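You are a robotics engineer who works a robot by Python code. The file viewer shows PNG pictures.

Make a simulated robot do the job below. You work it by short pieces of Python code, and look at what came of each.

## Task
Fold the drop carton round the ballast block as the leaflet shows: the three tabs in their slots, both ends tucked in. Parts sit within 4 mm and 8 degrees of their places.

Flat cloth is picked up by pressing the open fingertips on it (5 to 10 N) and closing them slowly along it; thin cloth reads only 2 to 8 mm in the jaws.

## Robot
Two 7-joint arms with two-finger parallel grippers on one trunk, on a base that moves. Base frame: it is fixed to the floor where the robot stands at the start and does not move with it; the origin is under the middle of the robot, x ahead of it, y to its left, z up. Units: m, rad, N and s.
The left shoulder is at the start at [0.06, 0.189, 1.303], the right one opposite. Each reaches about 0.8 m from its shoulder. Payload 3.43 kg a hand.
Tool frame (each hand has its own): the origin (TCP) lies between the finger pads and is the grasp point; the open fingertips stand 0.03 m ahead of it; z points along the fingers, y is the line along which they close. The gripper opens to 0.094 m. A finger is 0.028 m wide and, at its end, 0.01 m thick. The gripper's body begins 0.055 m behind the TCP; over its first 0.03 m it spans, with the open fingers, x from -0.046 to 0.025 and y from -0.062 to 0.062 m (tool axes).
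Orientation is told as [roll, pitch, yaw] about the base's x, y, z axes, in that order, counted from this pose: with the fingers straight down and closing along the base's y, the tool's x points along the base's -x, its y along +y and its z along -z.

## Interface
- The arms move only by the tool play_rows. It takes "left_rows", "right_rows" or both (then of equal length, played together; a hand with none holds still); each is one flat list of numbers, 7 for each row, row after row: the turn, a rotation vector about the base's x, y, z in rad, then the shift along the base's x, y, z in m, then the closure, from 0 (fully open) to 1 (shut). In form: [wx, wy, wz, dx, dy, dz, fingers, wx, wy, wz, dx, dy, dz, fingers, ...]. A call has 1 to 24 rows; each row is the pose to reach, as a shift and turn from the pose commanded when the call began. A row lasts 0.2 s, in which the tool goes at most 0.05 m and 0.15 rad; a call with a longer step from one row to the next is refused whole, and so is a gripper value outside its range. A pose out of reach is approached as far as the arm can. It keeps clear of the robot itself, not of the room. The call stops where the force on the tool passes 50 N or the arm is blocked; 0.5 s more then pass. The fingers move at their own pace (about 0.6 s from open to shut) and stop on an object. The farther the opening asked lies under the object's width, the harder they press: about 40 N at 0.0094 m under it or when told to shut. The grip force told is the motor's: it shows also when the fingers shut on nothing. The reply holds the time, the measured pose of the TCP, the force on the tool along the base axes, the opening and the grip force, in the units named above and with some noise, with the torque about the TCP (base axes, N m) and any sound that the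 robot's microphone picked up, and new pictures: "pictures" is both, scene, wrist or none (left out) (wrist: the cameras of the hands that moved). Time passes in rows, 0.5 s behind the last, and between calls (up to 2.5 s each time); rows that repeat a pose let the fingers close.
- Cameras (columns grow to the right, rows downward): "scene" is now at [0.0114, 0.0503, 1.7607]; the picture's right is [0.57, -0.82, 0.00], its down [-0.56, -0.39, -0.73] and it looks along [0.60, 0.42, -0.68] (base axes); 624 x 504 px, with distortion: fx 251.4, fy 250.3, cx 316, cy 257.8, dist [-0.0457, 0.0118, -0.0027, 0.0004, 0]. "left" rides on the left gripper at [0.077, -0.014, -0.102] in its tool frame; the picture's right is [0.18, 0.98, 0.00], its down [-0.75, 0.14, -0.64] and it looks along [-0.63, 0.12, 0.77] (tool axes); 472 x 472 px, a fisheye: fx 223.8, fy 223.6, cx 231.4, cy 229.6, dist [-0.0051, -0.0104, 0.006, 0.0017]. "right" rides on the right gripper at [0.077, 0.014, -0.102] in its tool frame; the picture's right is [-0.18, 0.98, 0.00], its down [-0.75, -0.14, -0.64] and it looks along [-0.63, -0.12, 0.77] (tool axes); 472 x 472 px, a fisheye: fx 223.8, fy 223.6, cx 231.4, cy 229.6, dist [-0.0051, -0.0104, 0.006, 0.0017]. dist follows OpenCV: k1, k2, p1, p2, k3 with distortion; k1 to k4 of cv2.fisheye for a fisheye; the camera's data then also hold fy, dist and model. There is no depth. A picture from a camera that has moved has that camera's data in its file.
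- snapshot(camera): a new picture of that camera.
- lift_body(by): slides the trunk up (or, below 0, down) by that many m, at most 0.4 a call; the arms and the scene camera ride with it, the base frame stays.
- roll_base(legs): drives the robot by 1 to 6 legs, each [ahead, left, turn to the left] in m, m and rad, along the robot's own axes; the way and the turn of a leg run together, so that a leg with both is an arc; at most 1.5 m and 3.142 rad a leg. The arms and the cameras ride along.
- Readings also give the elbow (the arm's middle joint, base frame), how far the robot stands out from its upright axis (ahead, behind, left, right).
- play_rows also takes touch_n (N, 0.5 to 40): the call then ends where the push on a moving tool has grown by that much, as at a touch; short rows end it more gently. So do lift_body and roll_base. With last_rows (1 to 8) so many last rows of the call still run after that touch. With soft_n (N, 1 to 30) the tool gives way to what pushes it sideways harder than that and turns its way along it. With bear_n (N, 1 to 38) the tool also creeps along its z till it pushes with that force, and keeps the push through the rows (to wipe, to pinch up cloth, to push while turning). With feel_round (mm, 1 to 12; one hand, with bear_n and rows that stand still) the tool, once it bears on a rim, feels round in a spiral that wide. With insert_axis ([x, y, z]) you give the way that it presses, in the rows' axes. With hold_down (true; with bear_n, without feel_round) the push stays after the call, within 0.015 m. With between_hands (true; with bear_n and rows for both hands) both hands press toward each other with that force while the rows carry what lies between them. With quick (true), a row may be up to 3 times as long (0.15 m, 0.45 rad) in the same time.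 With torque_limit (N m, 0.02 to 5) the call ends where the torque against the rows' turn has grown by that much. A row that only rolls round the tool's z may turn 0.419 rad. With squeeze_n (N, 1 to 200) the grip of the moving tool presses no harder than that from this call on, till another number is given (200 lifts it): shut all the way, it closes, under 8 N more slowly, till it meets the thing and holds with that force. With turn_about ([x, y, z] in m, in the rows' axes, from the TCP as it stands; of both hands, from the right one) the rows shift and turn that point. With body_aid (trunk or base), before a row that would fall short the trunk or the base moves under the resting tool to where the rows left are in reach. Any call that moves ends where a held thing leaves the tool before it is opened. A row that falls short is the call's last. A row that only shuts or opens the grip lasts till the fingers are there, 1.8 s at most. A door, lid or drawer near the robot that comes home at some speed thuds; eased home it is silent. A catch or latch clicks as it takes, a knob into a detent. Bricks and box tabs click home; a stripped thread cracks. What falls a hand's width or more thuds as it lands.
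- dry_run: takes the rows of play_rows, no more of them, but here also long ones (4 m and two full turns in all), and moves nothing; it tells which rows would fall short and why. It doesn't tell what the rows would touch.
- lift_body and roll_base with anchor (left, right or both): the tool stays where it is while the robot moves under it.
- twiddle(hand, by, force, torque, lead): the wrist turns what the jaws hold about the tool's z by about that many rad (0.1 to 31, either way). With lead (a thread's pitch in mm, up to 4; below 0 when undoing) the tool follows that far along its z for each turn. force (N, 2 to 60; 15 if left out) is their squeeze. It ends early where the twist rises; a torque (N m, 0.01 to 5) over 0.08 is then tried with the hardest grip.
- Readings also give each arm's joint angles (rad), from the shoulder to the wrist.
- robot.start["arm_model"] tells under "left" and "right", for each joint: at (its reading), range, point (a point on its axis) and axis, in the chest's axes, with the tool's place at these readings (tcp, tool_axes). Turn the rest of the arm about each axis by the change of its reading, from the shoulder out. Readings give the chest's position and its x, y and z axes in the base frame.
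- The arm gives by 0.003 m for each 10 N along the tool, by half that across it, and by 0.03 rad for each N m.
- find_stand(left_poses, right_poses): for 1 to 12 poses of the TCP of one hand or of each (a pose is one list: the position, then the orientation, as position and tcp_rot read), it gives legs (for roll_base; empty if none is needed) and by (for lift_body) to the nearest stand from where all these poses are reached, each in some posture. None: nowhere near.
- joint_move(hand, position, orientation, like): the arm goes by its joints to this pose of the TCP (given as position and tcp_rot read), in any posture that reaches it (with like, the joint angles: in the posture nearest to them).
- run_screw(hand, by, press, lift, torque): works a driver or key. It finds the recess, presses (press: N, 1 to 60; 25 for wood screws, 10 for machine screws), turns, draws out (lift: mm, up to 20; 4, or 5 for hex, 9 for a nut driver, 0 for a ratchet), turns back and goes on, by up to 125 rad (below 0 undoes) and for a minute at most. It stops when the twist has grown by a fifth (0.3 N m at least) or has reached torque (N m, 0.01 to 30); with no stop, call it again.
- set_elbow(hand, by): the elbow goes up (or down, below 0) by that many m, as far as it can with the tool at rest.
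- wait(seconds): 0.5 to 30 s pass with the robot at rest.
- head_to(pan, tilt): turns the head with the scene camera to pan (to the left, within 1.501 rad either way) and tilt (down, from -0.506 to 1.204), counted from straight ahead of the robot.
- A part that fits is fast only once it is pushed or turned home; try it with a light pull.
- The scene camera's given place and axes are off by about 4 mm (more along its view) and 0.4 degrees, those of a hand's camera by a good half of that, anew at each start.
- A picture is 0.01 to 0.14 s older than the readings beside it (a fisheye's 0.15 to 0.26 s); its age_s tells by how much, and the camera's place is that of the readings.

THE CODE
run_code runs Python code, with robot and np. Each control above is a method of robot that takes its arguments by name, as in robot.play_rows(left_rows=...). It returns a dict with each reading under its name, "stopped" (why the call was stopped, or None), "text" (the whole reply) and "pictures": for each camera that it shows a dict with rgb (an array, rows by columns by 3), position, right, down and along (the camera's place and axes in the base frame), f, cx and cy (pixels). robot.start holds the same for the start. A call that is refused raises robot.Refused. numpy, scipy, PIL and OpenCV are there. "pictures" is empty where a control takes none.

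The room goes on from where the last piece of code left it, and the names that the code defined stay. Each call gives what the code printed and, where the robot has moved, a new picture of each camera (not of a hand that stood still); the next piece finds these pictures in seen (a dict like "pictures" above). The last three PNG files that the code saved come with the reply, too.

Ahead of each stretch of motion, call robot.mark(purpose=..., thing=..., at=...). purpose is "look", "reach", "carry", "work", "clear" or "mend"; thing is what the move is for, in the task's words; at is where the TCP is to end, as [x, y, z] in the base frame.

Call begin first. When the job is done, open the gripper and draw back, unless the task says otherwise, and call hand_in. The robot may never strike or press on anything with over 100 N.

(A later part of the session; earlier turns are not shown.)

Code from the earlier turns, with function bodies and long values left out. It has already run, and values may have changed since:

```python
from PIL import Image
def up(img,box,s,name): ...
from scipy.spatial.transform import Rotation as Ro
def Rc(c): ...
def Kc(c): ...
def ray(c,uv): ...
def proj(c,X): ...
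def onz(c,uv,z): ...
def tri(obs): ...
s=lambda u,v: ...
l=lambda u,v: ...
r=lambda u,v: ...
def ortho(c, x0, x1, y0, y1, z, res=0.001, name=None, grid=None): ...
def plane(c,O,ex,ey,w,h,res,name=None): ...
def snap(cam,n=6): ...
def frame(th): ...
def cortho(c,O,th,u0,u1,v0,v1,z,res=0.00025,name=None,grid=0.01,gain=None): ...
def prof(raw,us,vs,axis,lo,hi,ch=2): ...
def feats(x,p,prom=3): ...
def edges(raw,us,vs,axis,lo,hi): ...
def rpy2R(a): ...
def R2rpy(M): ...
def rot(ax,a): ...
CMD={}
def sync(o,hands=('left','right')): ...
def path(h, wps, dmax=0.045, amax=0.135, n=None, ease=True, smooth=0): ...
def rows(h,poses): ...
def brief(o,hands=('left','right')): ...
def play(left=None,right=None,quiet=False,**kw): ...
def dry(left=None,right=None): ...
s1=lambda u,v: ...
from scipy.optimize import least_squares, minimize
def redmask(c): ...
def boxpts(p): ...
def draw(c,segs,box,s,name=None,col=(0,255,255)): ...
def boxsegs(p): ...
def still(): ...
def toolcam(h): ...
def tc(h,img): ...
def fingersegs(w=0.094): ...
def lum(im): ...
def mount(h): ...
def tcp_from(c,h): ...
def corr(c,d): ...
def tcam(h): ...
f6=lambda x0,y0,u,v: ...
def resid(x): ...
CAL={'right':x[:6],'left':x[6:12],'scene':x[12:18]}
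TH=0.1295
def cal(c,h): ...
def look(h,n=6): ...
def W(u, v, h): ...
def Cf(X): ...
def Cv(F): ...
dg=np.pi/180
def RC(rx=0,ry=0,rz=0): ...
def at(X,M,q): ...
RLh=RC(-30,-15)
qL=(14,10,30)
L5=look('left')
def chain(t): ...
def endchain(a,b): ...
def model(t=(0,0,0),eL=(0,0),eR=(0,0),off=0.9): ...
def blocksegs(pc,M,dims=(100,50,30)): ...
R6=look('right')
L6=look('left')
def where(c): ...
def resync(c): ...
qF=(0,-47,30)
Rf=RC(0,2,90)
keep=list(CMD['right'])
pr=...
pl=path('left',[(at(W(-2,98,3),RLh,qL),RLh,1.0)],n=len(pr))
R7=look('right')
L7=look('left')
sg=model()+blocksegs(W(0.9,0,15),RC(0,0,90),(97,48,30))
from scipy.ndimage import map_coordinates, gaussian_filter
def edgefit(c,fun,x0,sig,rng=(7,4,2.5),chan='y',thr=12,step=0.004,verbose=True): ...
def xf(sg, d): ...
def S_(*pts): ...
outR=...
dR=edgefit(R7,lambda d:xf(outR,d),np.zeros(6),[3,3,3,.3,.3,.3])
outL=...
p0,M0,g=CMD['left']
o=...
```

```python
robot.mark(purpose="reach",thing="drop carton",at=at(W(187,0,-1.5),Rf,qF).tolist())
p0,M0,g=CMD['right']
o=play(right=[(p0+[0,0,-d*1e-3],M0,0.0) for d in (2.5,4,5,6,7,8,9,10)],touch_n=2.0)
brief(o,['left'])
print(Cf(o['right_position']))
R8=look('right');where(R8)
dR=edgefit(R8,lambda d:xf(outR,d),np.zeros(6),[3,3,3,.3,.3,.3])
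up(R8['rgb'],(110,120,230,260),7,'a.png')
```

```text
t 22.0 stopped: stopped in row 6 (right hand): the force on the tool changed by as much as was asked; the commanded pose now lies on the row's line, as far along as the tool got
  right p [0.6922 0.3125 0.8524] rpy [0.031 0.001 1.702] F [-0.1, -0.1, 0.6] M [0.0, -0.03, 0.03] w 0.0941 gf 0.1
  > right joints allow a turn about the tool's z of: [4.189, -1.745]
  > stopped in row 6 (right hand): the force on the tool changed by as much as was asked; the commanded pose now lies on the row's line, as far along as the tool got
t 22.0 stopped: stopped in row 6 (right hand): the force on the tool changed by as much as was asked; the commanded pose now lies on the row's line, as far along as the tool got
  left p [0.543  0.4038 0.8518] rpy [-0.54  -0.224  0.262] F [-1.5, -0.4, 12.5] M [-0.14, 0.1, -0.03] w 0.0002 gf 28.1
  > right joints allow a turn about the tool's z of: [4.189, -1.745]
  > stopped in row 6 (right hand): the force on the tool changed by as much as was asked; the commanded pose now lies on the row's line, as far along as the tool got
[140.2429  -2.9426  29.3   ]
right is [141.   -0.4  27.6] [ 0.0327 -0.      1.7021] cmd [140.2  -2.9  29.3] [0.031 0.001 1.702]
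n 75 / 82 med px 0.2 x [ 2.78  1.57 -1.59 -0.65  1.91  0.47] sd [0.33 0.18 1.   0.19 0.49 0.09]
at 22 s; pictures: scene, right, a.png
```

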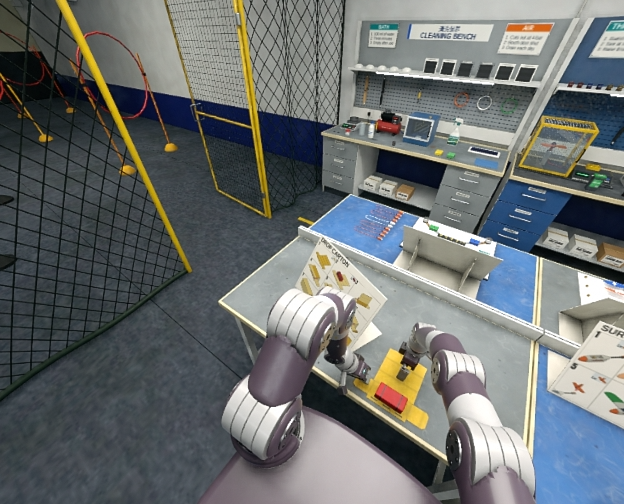

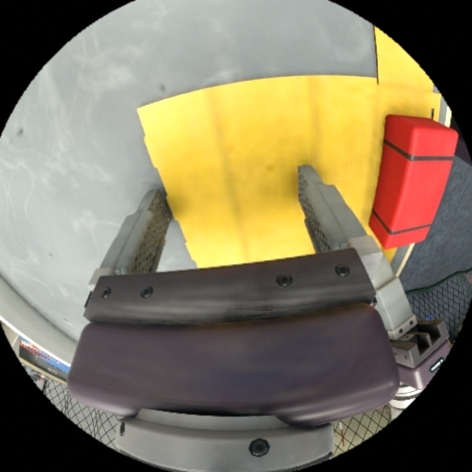

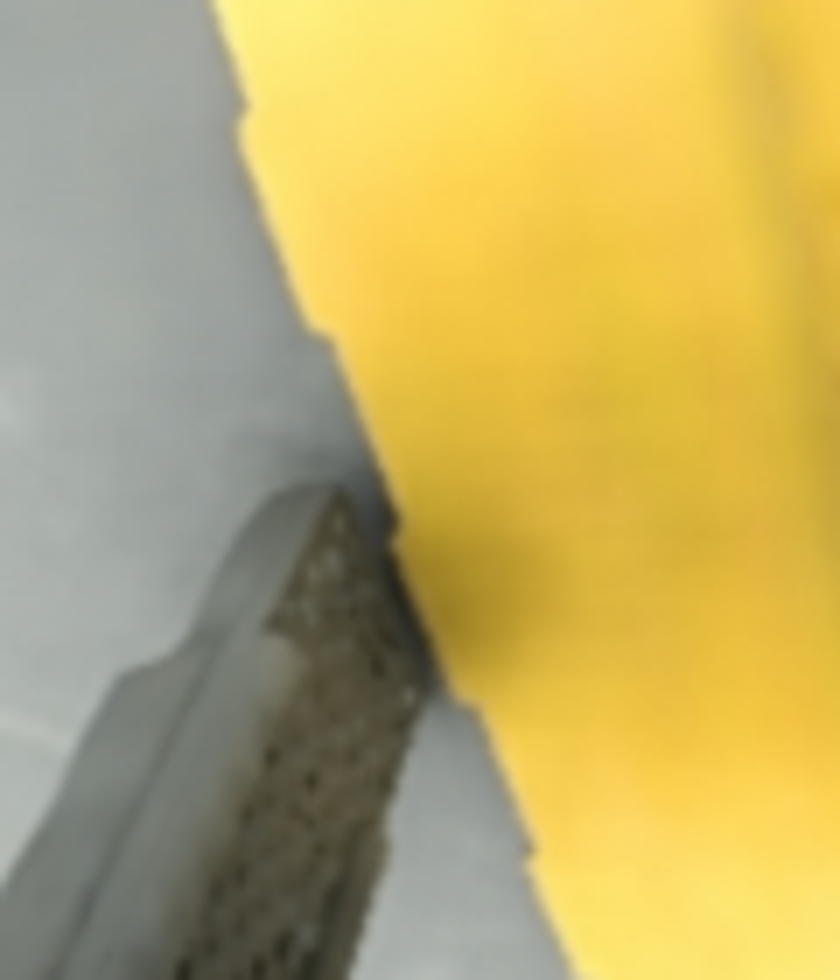

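```python
robot.mark(purpose="work",thing="drop carton",at=at(W(182,0,-1.5),Rf,qF).tolist())
eu,ev=frame(TH); ez=np.array([0,0,1.])
p0,M0,g=CMD['right']
o=play(right=[(p0-eu*d*1e-3,M0,0.0) for d in (1.2,2.0,2.6,3.2,3.8,4.4,5.0)],touch_n=2.2)
brief(o,['left'])
print(Cf(o['right_position']),Cv(o['right_force']),Cv(o['left_force']))
R9=look('right');where(R9)
up(R9['rgb'],(110,120,230,260),7,'a.png')
```

```text
t 23.0 stopped: stopped in row 3 (right hand): the force on the tool changed by as much as was asked; the commanded pose now lies on the row's line, as far along as the tool got
  right p [0.6919 0.3125 0.8525] rpy [0.031 0.001 1.702] F [-0.7, 0.9, -0.5] M [-0.01, 0.02, 0.06] w 0.0941 gf 0.0
  > right joints allow a turn about the tool's z of: [4.189, -1.745]
  > stopped in row 3 (right hand): the force on the tool changed by as much as was asked; the commanded pose now lies on the row's line, as far along as the tool got
t 23.0 stopped: stopped in row 3 (right hand): the force on the tool changed by as much as was asked; the commanded pose now lies on the row's line, as far along as the tool got
  left p [0.543  0.4038 0.8518] rpy [-0.54  -0.224  0.262] F [-1.7, 0.1, 12.4] M [-0.12, 0.12, -0.04] w 0.0002 gf 28.0
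  > right joints allow a turn about the tool's z of: [4.189, -1.745]
  > stopped in row 3 (right hand): the force on the tool changed by as much as was asked; the commanded pose now lies on the row's line, as far along as the tool got
[139.9455  -2.9039  29.4   ] [-0.58  0.98 -0.5 ] [-1.67  0.32 12.4 ]
right is [140.7  -0.4  27.7] [0.033  0.0001 1.7019] cmd [139.9  -2.9  29.4] [0.031 0.001 1.702]
at 23 s; pictures: scene, a.png
```

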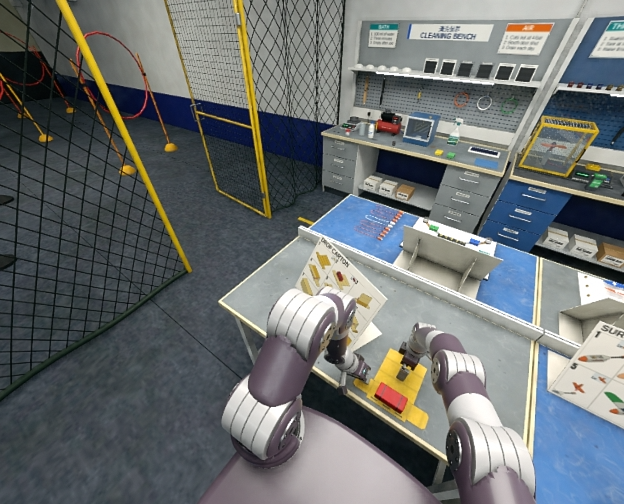

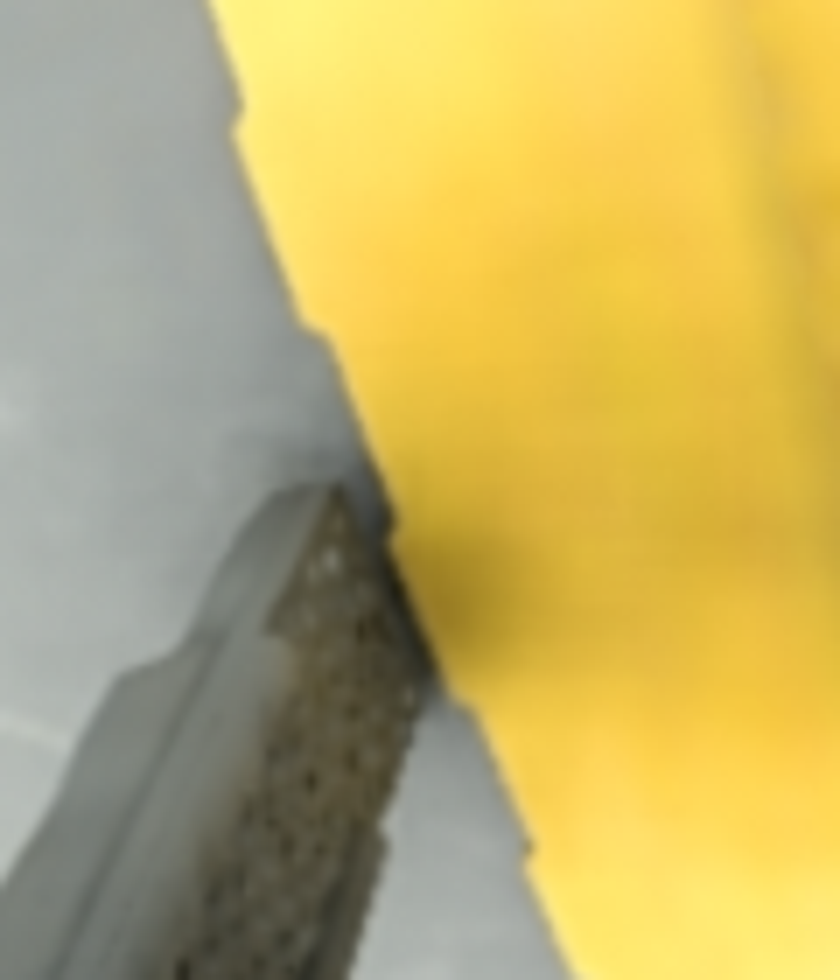

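```python
def toolview(c):
    t=corr(tcam(c['h']),CAL[c['h']]); t['rgb']=c['rgb']; return t
f7=lambda u,v:(110+(u+.5)/7-.5,120+(v+.5)/7-.5)
t=toolview(R9)
print('pad',onz(t,[f7(335,485),f7(425,690)],0.030)*1e3)
print('tab',onz(t,[f7(388,545),f7(450,697)],0.0288)*1e3)
print('edge',onz(t,[f7(330,340),f7(398,518),f7(475,712),f7(530,845)],0.0288)*1e3)
```

```text
pad [[ 13.5435 -47.6299  30.    ]
 [-12.5826 -47.0172  30.    ]]
tab [[  6.3292 -44.0671  28.8   ]
 [-13.1854 -44.032   28.8   ]]
edge [[ 29.0897 -42.0681  28.8   ]
 [  9.102  -41.9672  28.8   ]
 [-15.6394 -41.9785  28.8   ]
 [-35.2925 -42.0185  28.8   ]]
at 23 s; pictures: none, as the robot has not moved
```

```python
p0,M0,g=CMD['right']
o=play(right=[(p0-eu*d*1e-3,M0,0.0) for d in (2.0,3.5,4.3,4.3)])
def forces(o):
    for h in('left','right'): print(h,'F',Cv(o[h+'_force']),'mean',Cv(o[h+'_mean force']) if h+'_mean force' in o else None,'M',Cv(o[h+'_moment']))
forces(o)
R10=look('right');where(R10)
up(R10['rgb'],(110,120,230,260),7,'a.png')
dR=edgefit(R10,lambda d:xf(outR,d),np.zeros(6),[3,3,3,.3,.3,.3])
```

```text
t 23.8 stopped: None
  right p [0.6896 0.3138 0.8517] rpy [0.029 0.    1.704] F [2.9, 0.0, -0.7] M [-0.03, -0.11, 0.0] w 0.0941 gf 0.1
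  > right joints allow a turn about the tool's z of: [4.189, -1.745]
left F [-2.06 -0.34 13.9 ] mean None M [-0.12  0.15 -0.02]
right F [ 2.88 -0.37 -0.7 ] mean None M [-0.04 -0.11  0.  ]
right is [136.6  -0.3  29.9] [ 0.0296 -0.0015  1.7017] cmd [135.6  -2.9  29.4] [0.031 0.001 1.702]
n 75 / 82 med px 0.17 x [ 0.94  1.05  0.26 -0.47  1.56  0.46] sd [0.35 0.17 1.07 0.19 0.52 0.09]
at 24 s; pictures: scene, a.png
```

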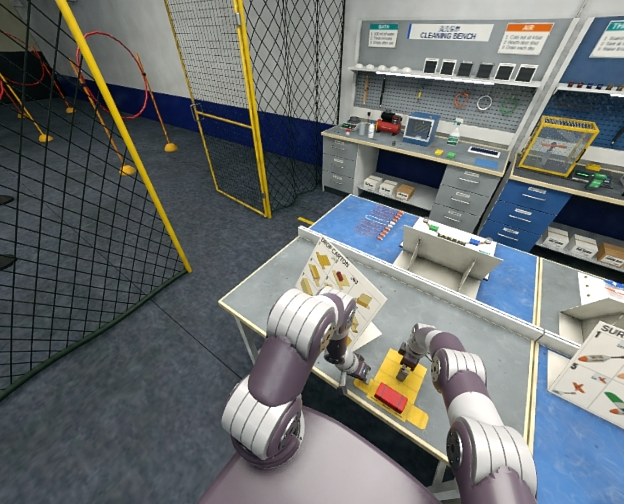

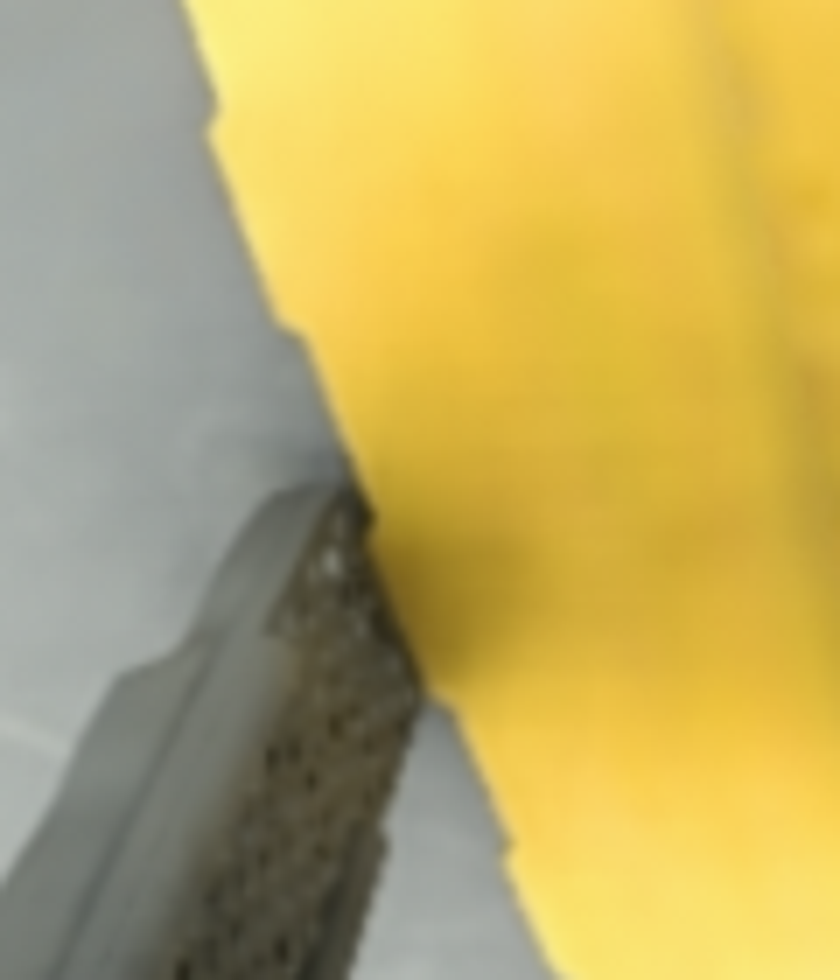

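```python
p0,M0,g=CMD['right']; pA=p0.copy()
pr=[]
for hh in (1.5,4,8,13,18,22):
    du=47.3-np.sqrt(47.3**2-hh**2)+min(hh/8,1)*0.9
    pr.append((p0+(-eu*du+ez*hh)*1e-3,M0,0.0))
robot.mark(purpose="work",thing="drop carton",at=pr[-1][0].tolist())
o=play(right=pr)
forces(o)
R11=look('right');where(R11);L11=look('left')
up(R11['rgb'],(90,40,400,290),3.6,'a.png');up(L11['rgb'],(50,60,330,290),4,'b.png')
```

```text
t 25.6 stopped: None
  right p [0.681  0.3127 0.8742] rpy [0.031 0.    1.703] F [-0.1, -0.7, 0.1] M [0.02, -0.02, -0.02] w 0.0941 gf 0.0
  > right joints allow a turn about the tool's z of: [4.189, -1.745]
left F [-2.39  1.02 15.3 ] mean None M [-0.1   0.15  0.  ]
right F [-0.19 -0.68  0.1 ] mean None M [ 0.02 -0.02 -0.02]
right is [129.9   0.1  50.6] [0.032  0.0011 1.7031] cmd [129.3  -2.9  51.4] [0.031 0.001 1.702]
at 26 s; pictures: scene, right, a.png, b.png
```

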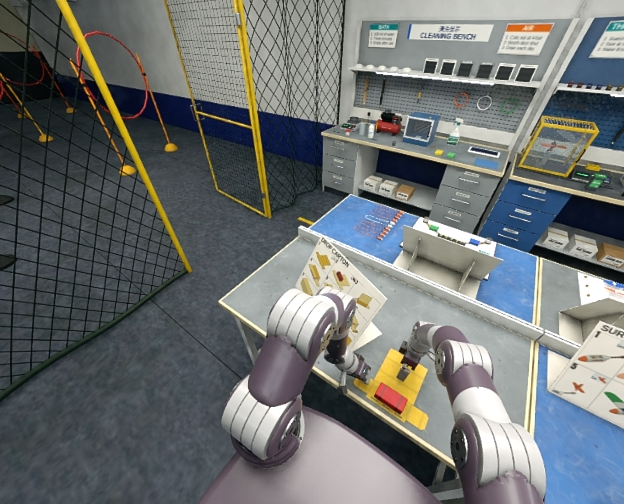

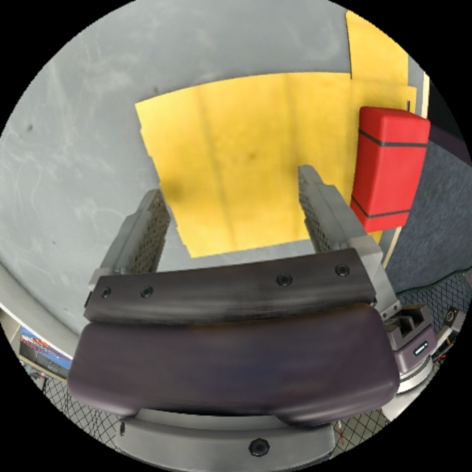

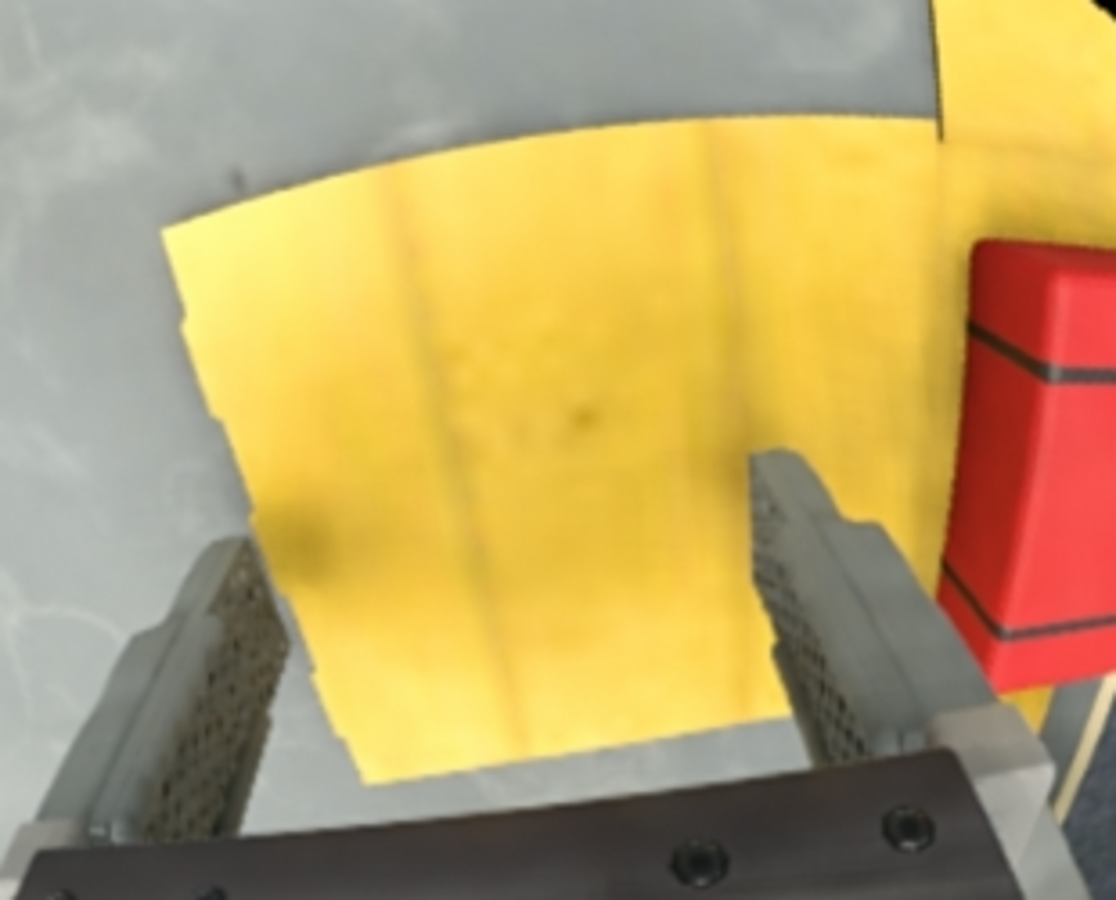

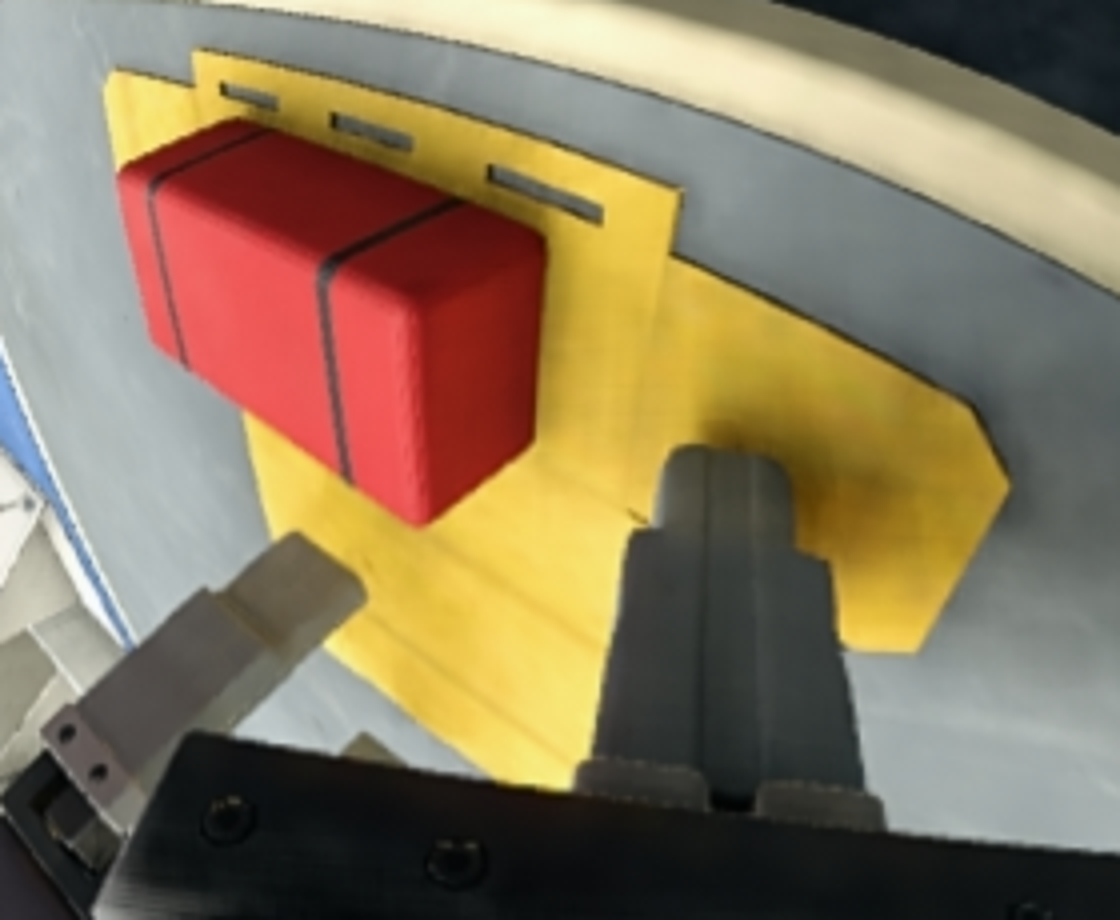

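```python
def cp(t,i,f,v,off=0.9):
    q=chain(t); a=sum(t[:i+1])*dg; p=q[i]+(q[i+1]-q[i])*f+off*np.array([-np.sin(a),np.cos(a)]); return (p[0],v,p[1])
def outR_t(t):
    sg=[]
    for i in range(3): sg+=S_(cp(t,i,0,-74.3),cp(t,i,1,-74.3))
    sg+=S_(cp(t,1,.5,74.3),cp(t,1,1,74.3))+S_(cp(t,2,0,74.3),cp(t,2,1,74.3))
    for a,b in((-74,-58),(-33,-14),(14,33),(58,74)): sg+=S_(cp(t,2,1,a),cp(t,2,1,b))
    for a,b in((-55,-35),(35,55)): sg+=S_(cp(t,2,1.045,a),cp(t,2,1.045,b))
    return sg+S_((29,-75,0),(29,-115,0))+S_((-37.8,-70,0),(-37.8,-55,0))+S_((-27,-72,0),(-27,-112,0))+S_((-37.8,-70.2,0),(-28,-70.2,0))
xr=edgefit(R11,lambda d:xf(outR_t(d[6:9]),d),np.zeros(9),[2,2,2,.25,.25,.6,3,3,10])
draw(R11,xf(model(xr[6:9]),xr),(100,0,440,290),3.4,'a.png')
L8=look('left')
dL=edgefit(L11,lambda d:xf(outL,d),np.zeros(6),[3,3,3,.3,.3,1])
```

```text
n 91 / 103 med px 0.1 x [-0.89  1.06 -1.36  0.35  0.38 -0.13  1.41 -0.09 -0.08] sd [0.2  0.14 0.71 0.24 0.42 0.07 1.51 2.02 1.54]
n 95 / 108 med px 0.12 x [ 0.23  0.24 -1.   -0.16 -0.59 -0.53] sd [0.23 0.12 0.35 0.17 0.18 0.12]
at 26 s; pictures: a.png
```

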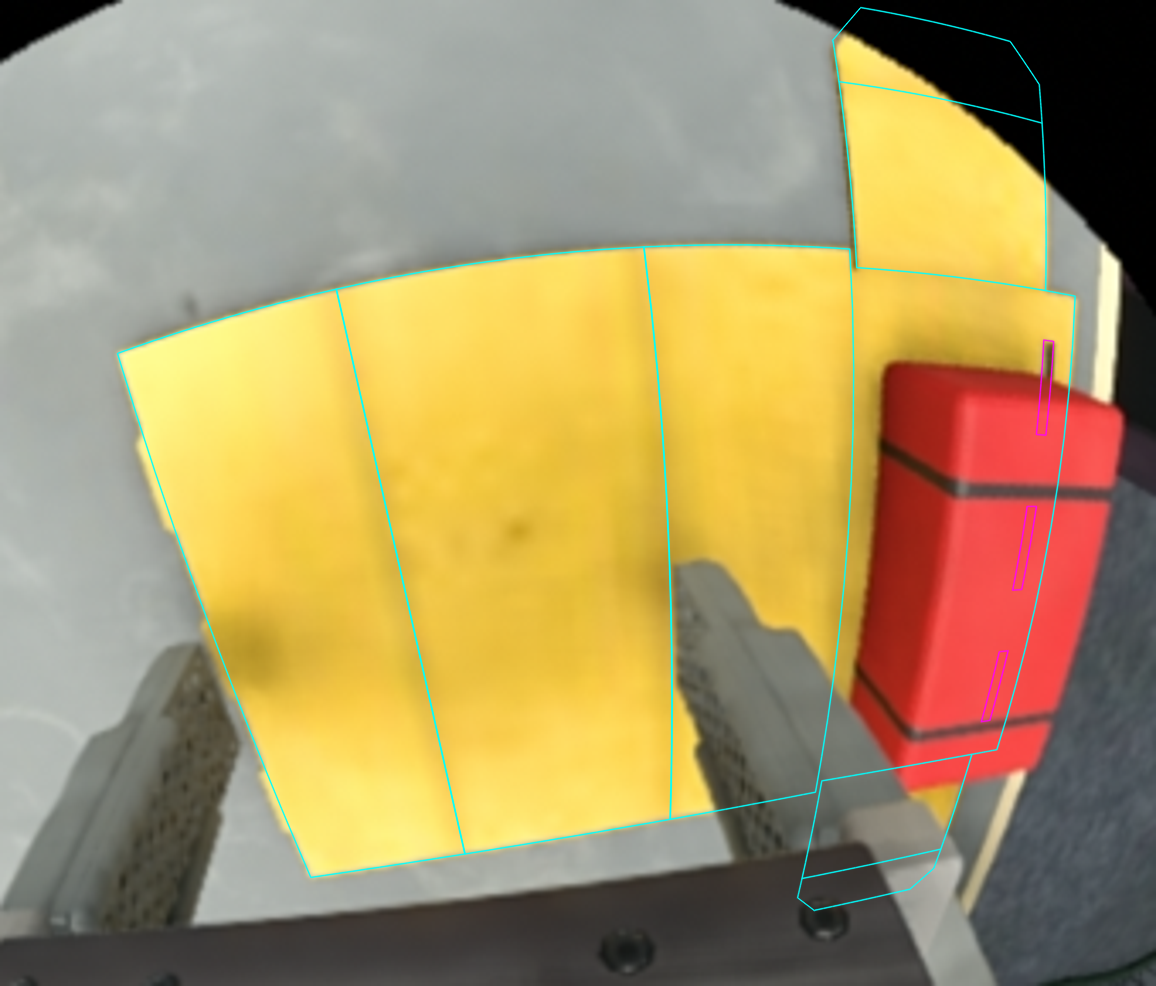

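```python
def outL_t(t,far=(-70,20),skip=None):
    sg=outL[:-1]+S_(cp(t,0,0.3,-74.3),cp(t,0,1,-74.3))+S_(cp(t,1,0,-74.3),cp(t,1,.5,-74.3))
    return sg+S_(cp(t,2,1.02,far[0]),cp(t,2,1.02,far[1]))
xl0=edgefit(L5,lambda d:xf(outL_t([d[6],0,0],(-70,20)),d),np.zeros(7),[2,2,2,.25,.25,1,3])
xl0=edgefit(L7,lambda d:xf(outL_t([d[6],0,0],(-10,30)),d),np.zeros(7),[2,2,2,.25,.25,1,3])
xl=edgefit(L11,lambda d:xf(outL_t([d[6],0,0],(-70,20)),d),np.zeros(7),[2,2,2,.25,.25,1,3])
a=draw(L11,xf(model([0,0,0]),xl),(80,150,210,270),5);b=draw(L7,xf(model([0,0,0]),xl0),(80,150,210,270),5)
Image.fromarray(np.hstack([a,b])).save('a.png')
```

```text
n 108 / 123 med px 0.12 x [ 0.82 -0.57 -0.82 -0.17  0.2   0.23  0.67] sd [0.19 0.12 0.26 0.12 0.26 0.1  0.34]
n 103 / 110 med px 0.11 x [ 2.43 -0.68 -1.23 -0.19  0.21  0.28  0.67] sd [0.2  0.11 0.28 0.12 0.27 0.09 0.34]
n 111 / 123 med px 0.11 x [ 0.07  0.3  -1.12 -0.07  0.19 -0.48  1.63] sd [0.19 0.11 0.25 0.11 0.26 0.09 0.34]
at 26 s; pictures: a.png
```

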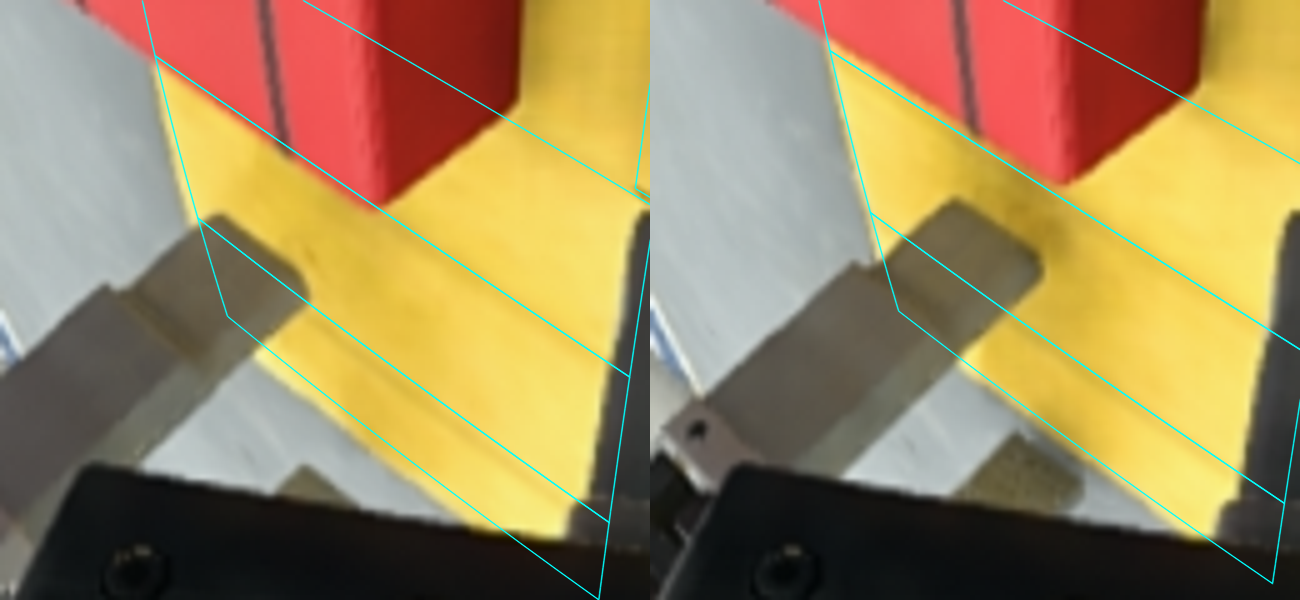

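```python
p0,M0,g=CMD['right']
P_=lambda du,hh:(pA+(eu*du+ez*hh)*1e-3,M0,0.0)
pr=[P_(1,17),P_(3,8),P_(3,1.5),P_(2,0.5),P_(-0.3,0.5),P_(-1.4,0.5)]
for hh in (4,12,25,42,58,70):
    du=152.5-np.sqrt(152.5**2-(hh+3)**2)+1.4+0.075*hh
    pr.append(P_(-du,hh))
pr+=[pr[-1]]*0
robot.mark(purpose="mend",thing="drop carton",at=pr[-1][0].tolist())
o=play(right=pr)
forces(o)
R12=look('right');where(R12);L12=look('left')
up(R12['rgb'],(90,40,400,290),3.6,'a.png');up(L12['rgb'],(50,60,330,290),4,'b.png')
```

```text
t 28.7 stopped: None
  right p [0.6636 0.3102 0.9228] rpy [0.023 0.    1.705] F [4.0, 0.9, 1.1] M [0.0, -0.21, 0.05] w 0.0941 gf 0.3
  > right joints allow a turn about the tool's z of: [4.189, -1.745]
left F [-1.96 -0.35 11.8 ] mean None M [-0.1   0.15 -0.01]
right F [4.08 0.38 1.1 ] mean None M [-0.03 -0.21  0.05]
right is [112.   -0.7 101.4] [ 0.0225 -0.0003  1.7022] cmd [110.4  -2.9  99.4] [0.031 0.001 1.702]
at 29 s; pictures: scene, right, a.png, b.png
```

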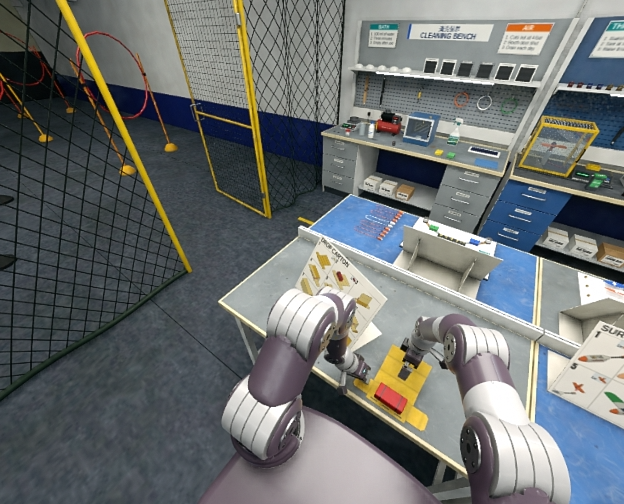

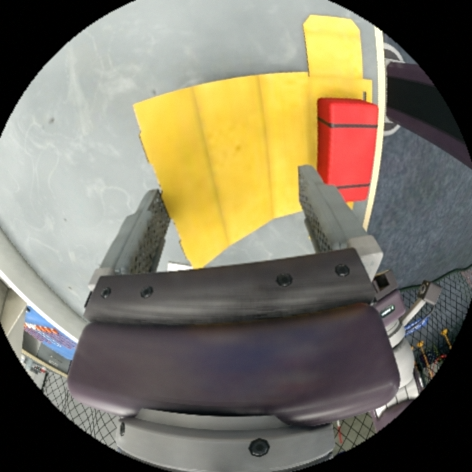

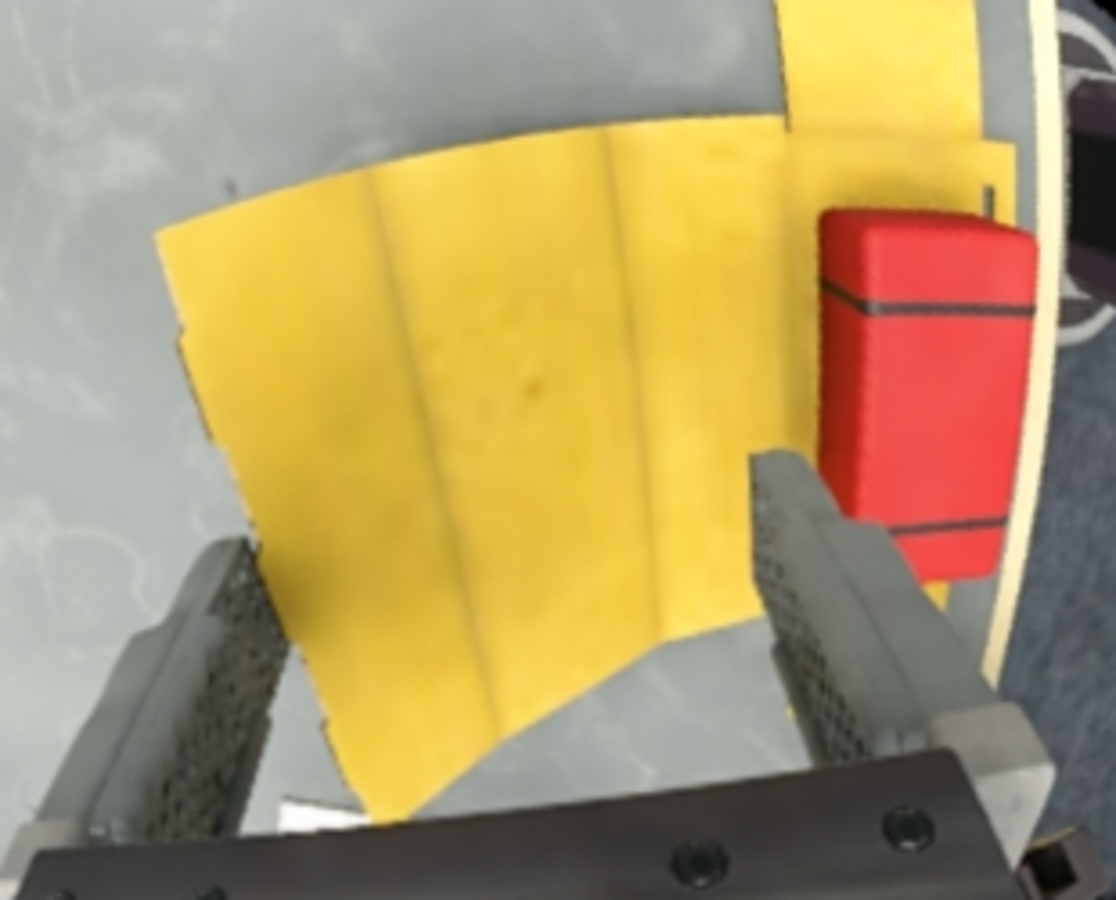

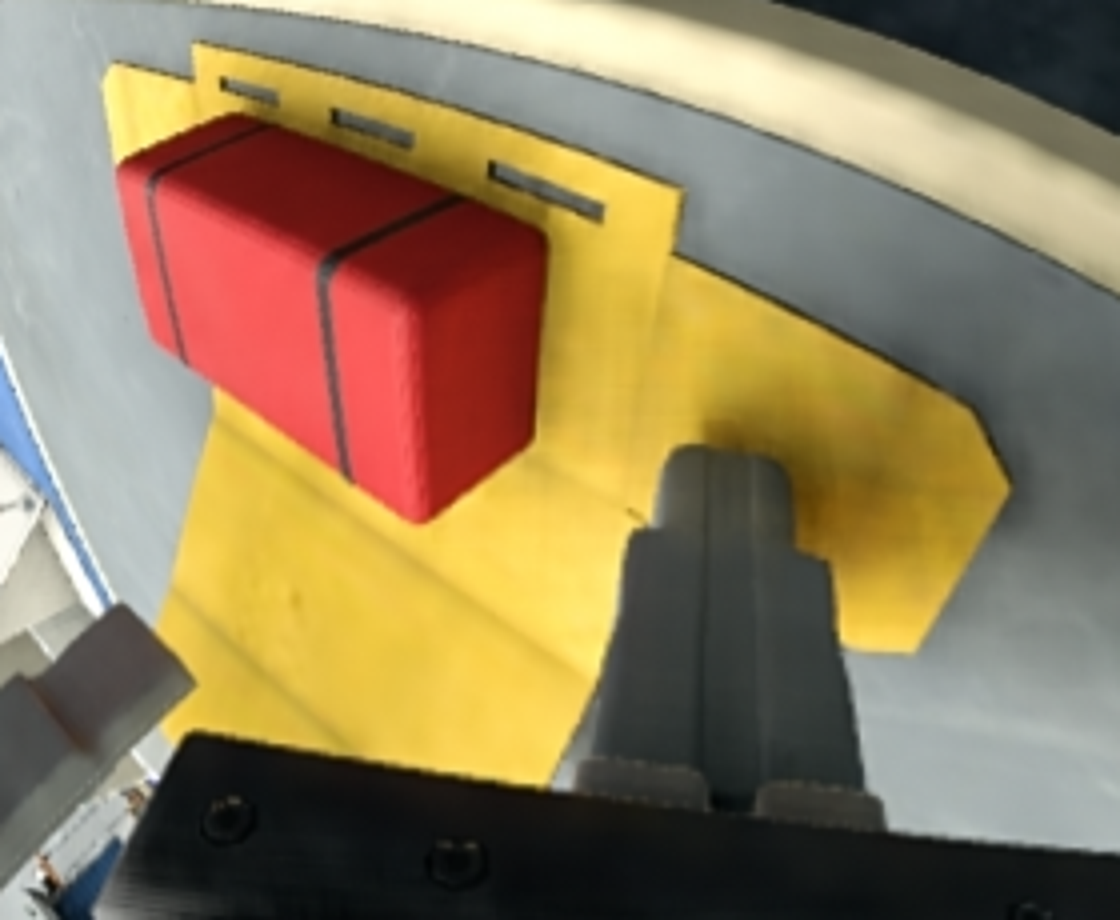

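```python
def outR_t(t):
    sg=[]
    for i in range(3): sg+=S_(cp(t,i,0,-74.3),cp(t,i,1,-74.3))
    sg+=S_(cp(t,0,.55,74.3),cp(t,0,1,74.3))+S_(cp(t,1,0,74.3),cp(t,1,1,74.3))+S_(cp(t,2,0,74.3),cp(t,2,.8,74.3))
    for a,b in((-74,-58),(14,33),(58,74)): sg+=S_(cp(t,2,1,a),cp(t,2,1,b))
    for a,b in((-55,-35),(35,55)): sg+=S_(cp(t,2,1.045,a),cp(t,2,1.045,b))
    return sg+S_((29,-75,0),(29,-120,0))+S_((-37.8,-70,0),(-37.8,-55,0))+S_((-27,-72,0),(-27,-120,0))+S_((-37.8,-70.2,0),(-28,-70.2,0))+S_((-18,-130.5,0),(20,-130.5,0))
xr=edgefit(R12,lambda d:xf(outR_t(d[6:9]),d),[-2,1,-1,0,0,-1,10,22,8],[2,2,2,.25,.25,.6,10,10,10],rng=(12,7,4,2.5))
draw(R12,xf(model(xr[6:9]),xr),(100,0,440,290),3.4,'a.png')
xl=edgefit(L12,lambda d:xf(outL[:-1],d),np.zeros(6),[2,2,2,.25,.25,1])
draw(L12,xf(model(xr[6:9]),xl),(50,60,330,290),4,'b.png');
print(chain(xr[6:9]))
t=toolview(R12); f=lambda u,v:(90+(u+.5)/3.6-.5,40+(v+.5)/3.6-.5)
```

```text
n 112 / 121 med px 0.1 x [-1.55  1.53  0.16  0.22  0.36 -0.66 12.2  21.62  9.92] sd [0.21 0.14 0.58 0.19 0.37 0.11 1.54 1.64 1.29]
n 83 / 86 med px 0.11 x [-0.88  0.31 -1.07 -0.06  0.25 -1.03] sd [0.2  0.11 0.26 0.12 0.3  0.1 ]
[[ 30.5     -0.9   ]
 [ 75.4603   8.8247]
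 [124.6423  41.7757]
 [157.3727  73.0937]]
at 29 s; pictures: a.png, b.png
```

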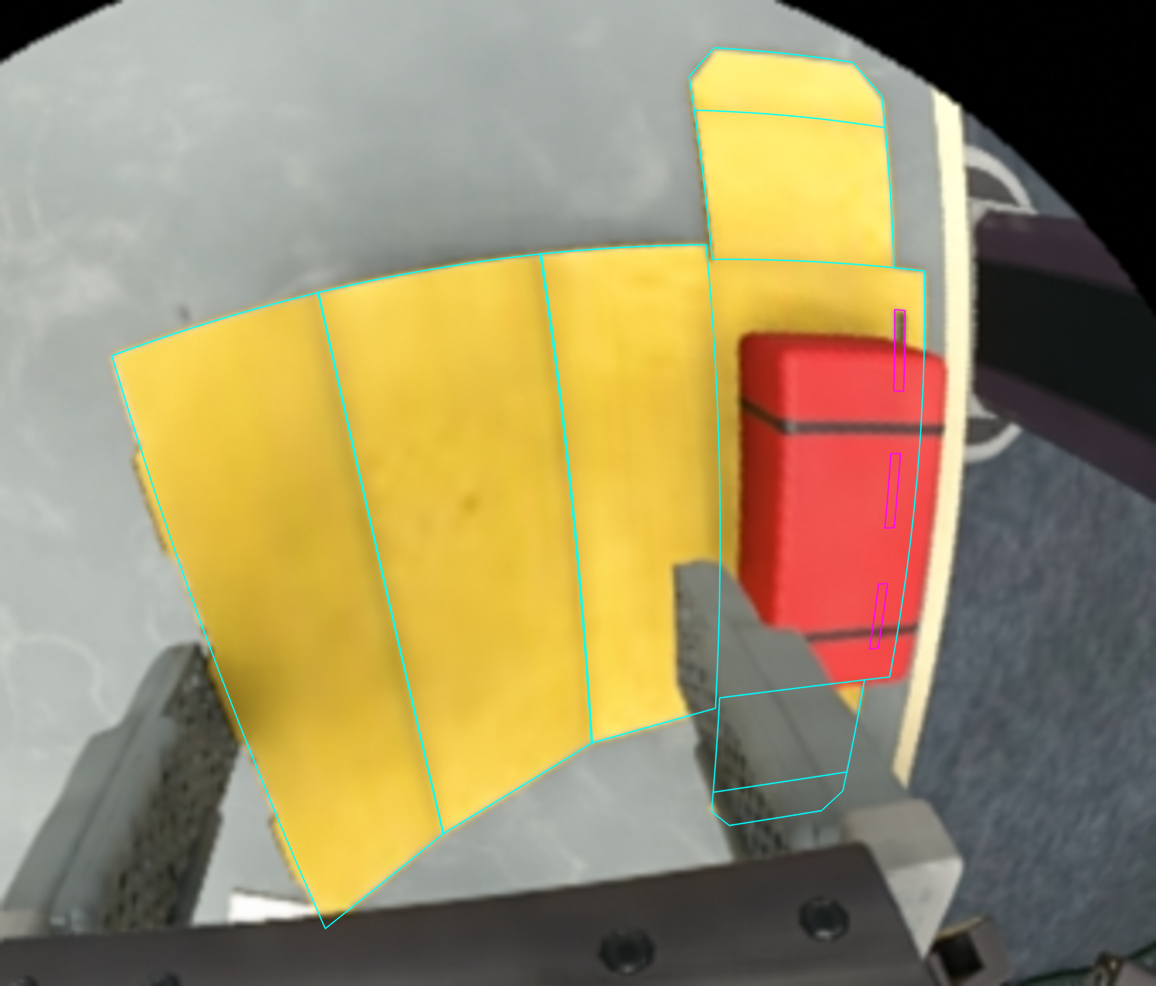

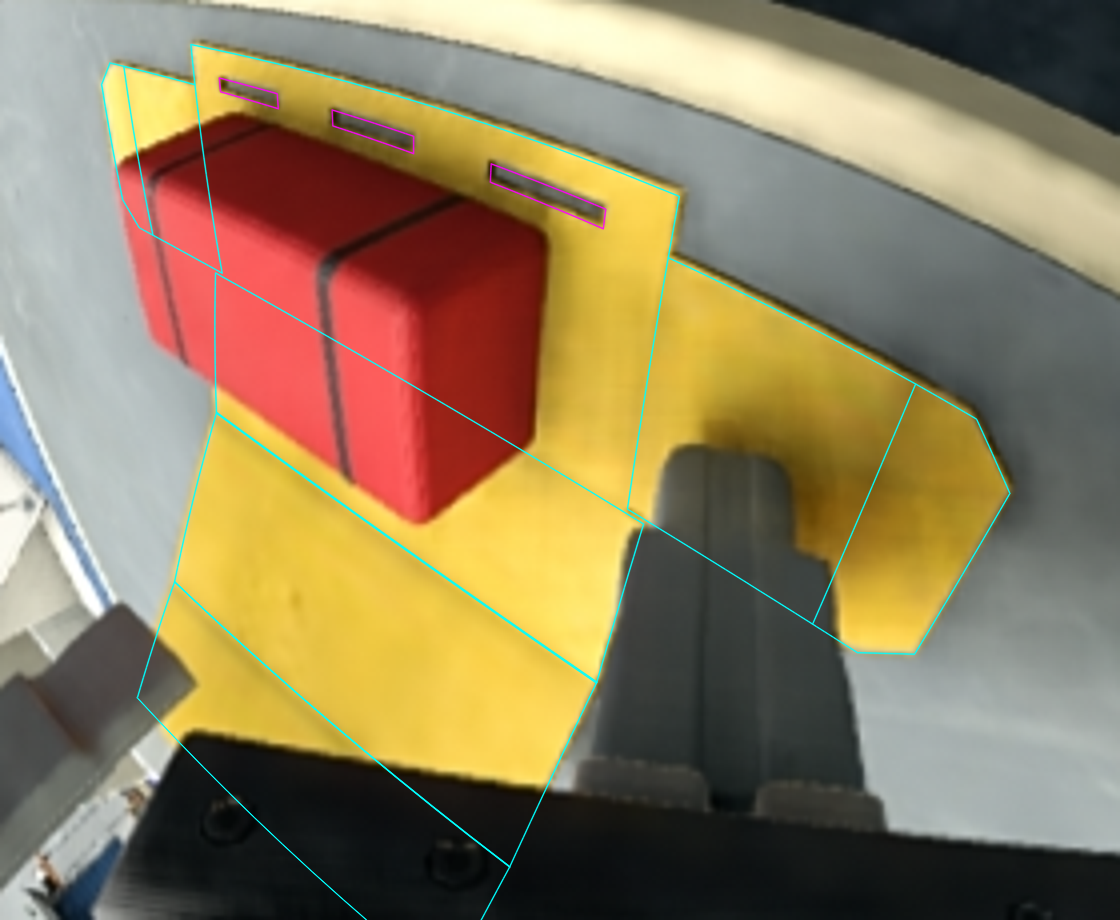

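```python
def tip(t,f=1.044):
    p=cp(t,2,f,0,off=-0.8); return np.array([p[0],p[2]])
t0=np.array([12.2,21.6,9.9]); t1=np.array([13,62,13.])
p0,M0,g=CMD['right']; ty=M0[:,1]
pr=[];n=11
for i in range(1,n+1):
    x=i/n; x=x*x*(3-2*x)*0.5+x*0.5
    d=tip(t0+(t1-t0)*x)-tip(t0); drop=16*max(0,(x-0.45)/0.55)**1.5
    w=0.094-0.060*min(1,i/(n-1))
    p=p0+(eu*d[0]+ez*(d[1]-drop))*1e-3-ty*(0.094-w)/2
    pr.append((p,M0,1-w/0.094)); print(Cf(p).round(1),d.round(1),round(w,3))
robot.mark(purpose="work",thing="drop carton",at=pr[-1][0].tolist())
o=play(right=pr+[pr[-1]])
forces(o)
R13=look('right');where(R13);L13=look('left')
up(R13['rgb'],(90,20,400,290),3.6,'a.png');up(L13['rgb'],(20,60,330,290),3.6,'b.png')
```

```text
[110.5  -2.9 102.8] [-2.9  3.5] 0.088
[109.4  -2.9 107.3] [-6.9  8.1] 0.082
[107.2  -2.9 112.4] [-12.2  13.3] 0.076
[103.9  -2.9 117.7] [-18.5  18.7] 0.07
[ 99.7  -2.9 122.8] [-25.7  23.8] 0.064
[ 95.   -2.9 126. ] [-33.4  28.5] 0.058
[ 90.1  -2.9 127.2] [-41.3  32.4] 0.052
[ 85.5  -2.9 126.9] [-48.9  35.5] 0.046
[ 81.4  -2.9 125.7] [-55.9  37.7] 0.04
[ 78.5  -2.9 124. ] [-61.9  39.2] 0.034
[ 74.1  -2.9 122.5] [-66.3  40. ] 0.034
t 31.7 stopped: None
  right p [0.6263 0.3046 0.9447] rpy [0.03  0.003 1.701] F [0.9, -0.5, -0.6] M [-0.01, 0.01, -0.01] w 0.0339 gf 0.2
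  > right joints allow a turn about the tool's z of: [4.014, -1.745]
left F [-1.81 -1.48 15.2 ] mean None M [-0.11  0.15 -0.02]
right F [ 0.83 -0.61 -0.6 ] mean None M [-0.01  0.01 -0.01]
right is [ 73.6  -0.6 123.2] [0.029  0.0042 1.7006] cmd [ 74.1  -2.9 122.5] [0.031 0.001 1.702]
at 32 s; pictures: scene, right, a.png, b.png
```

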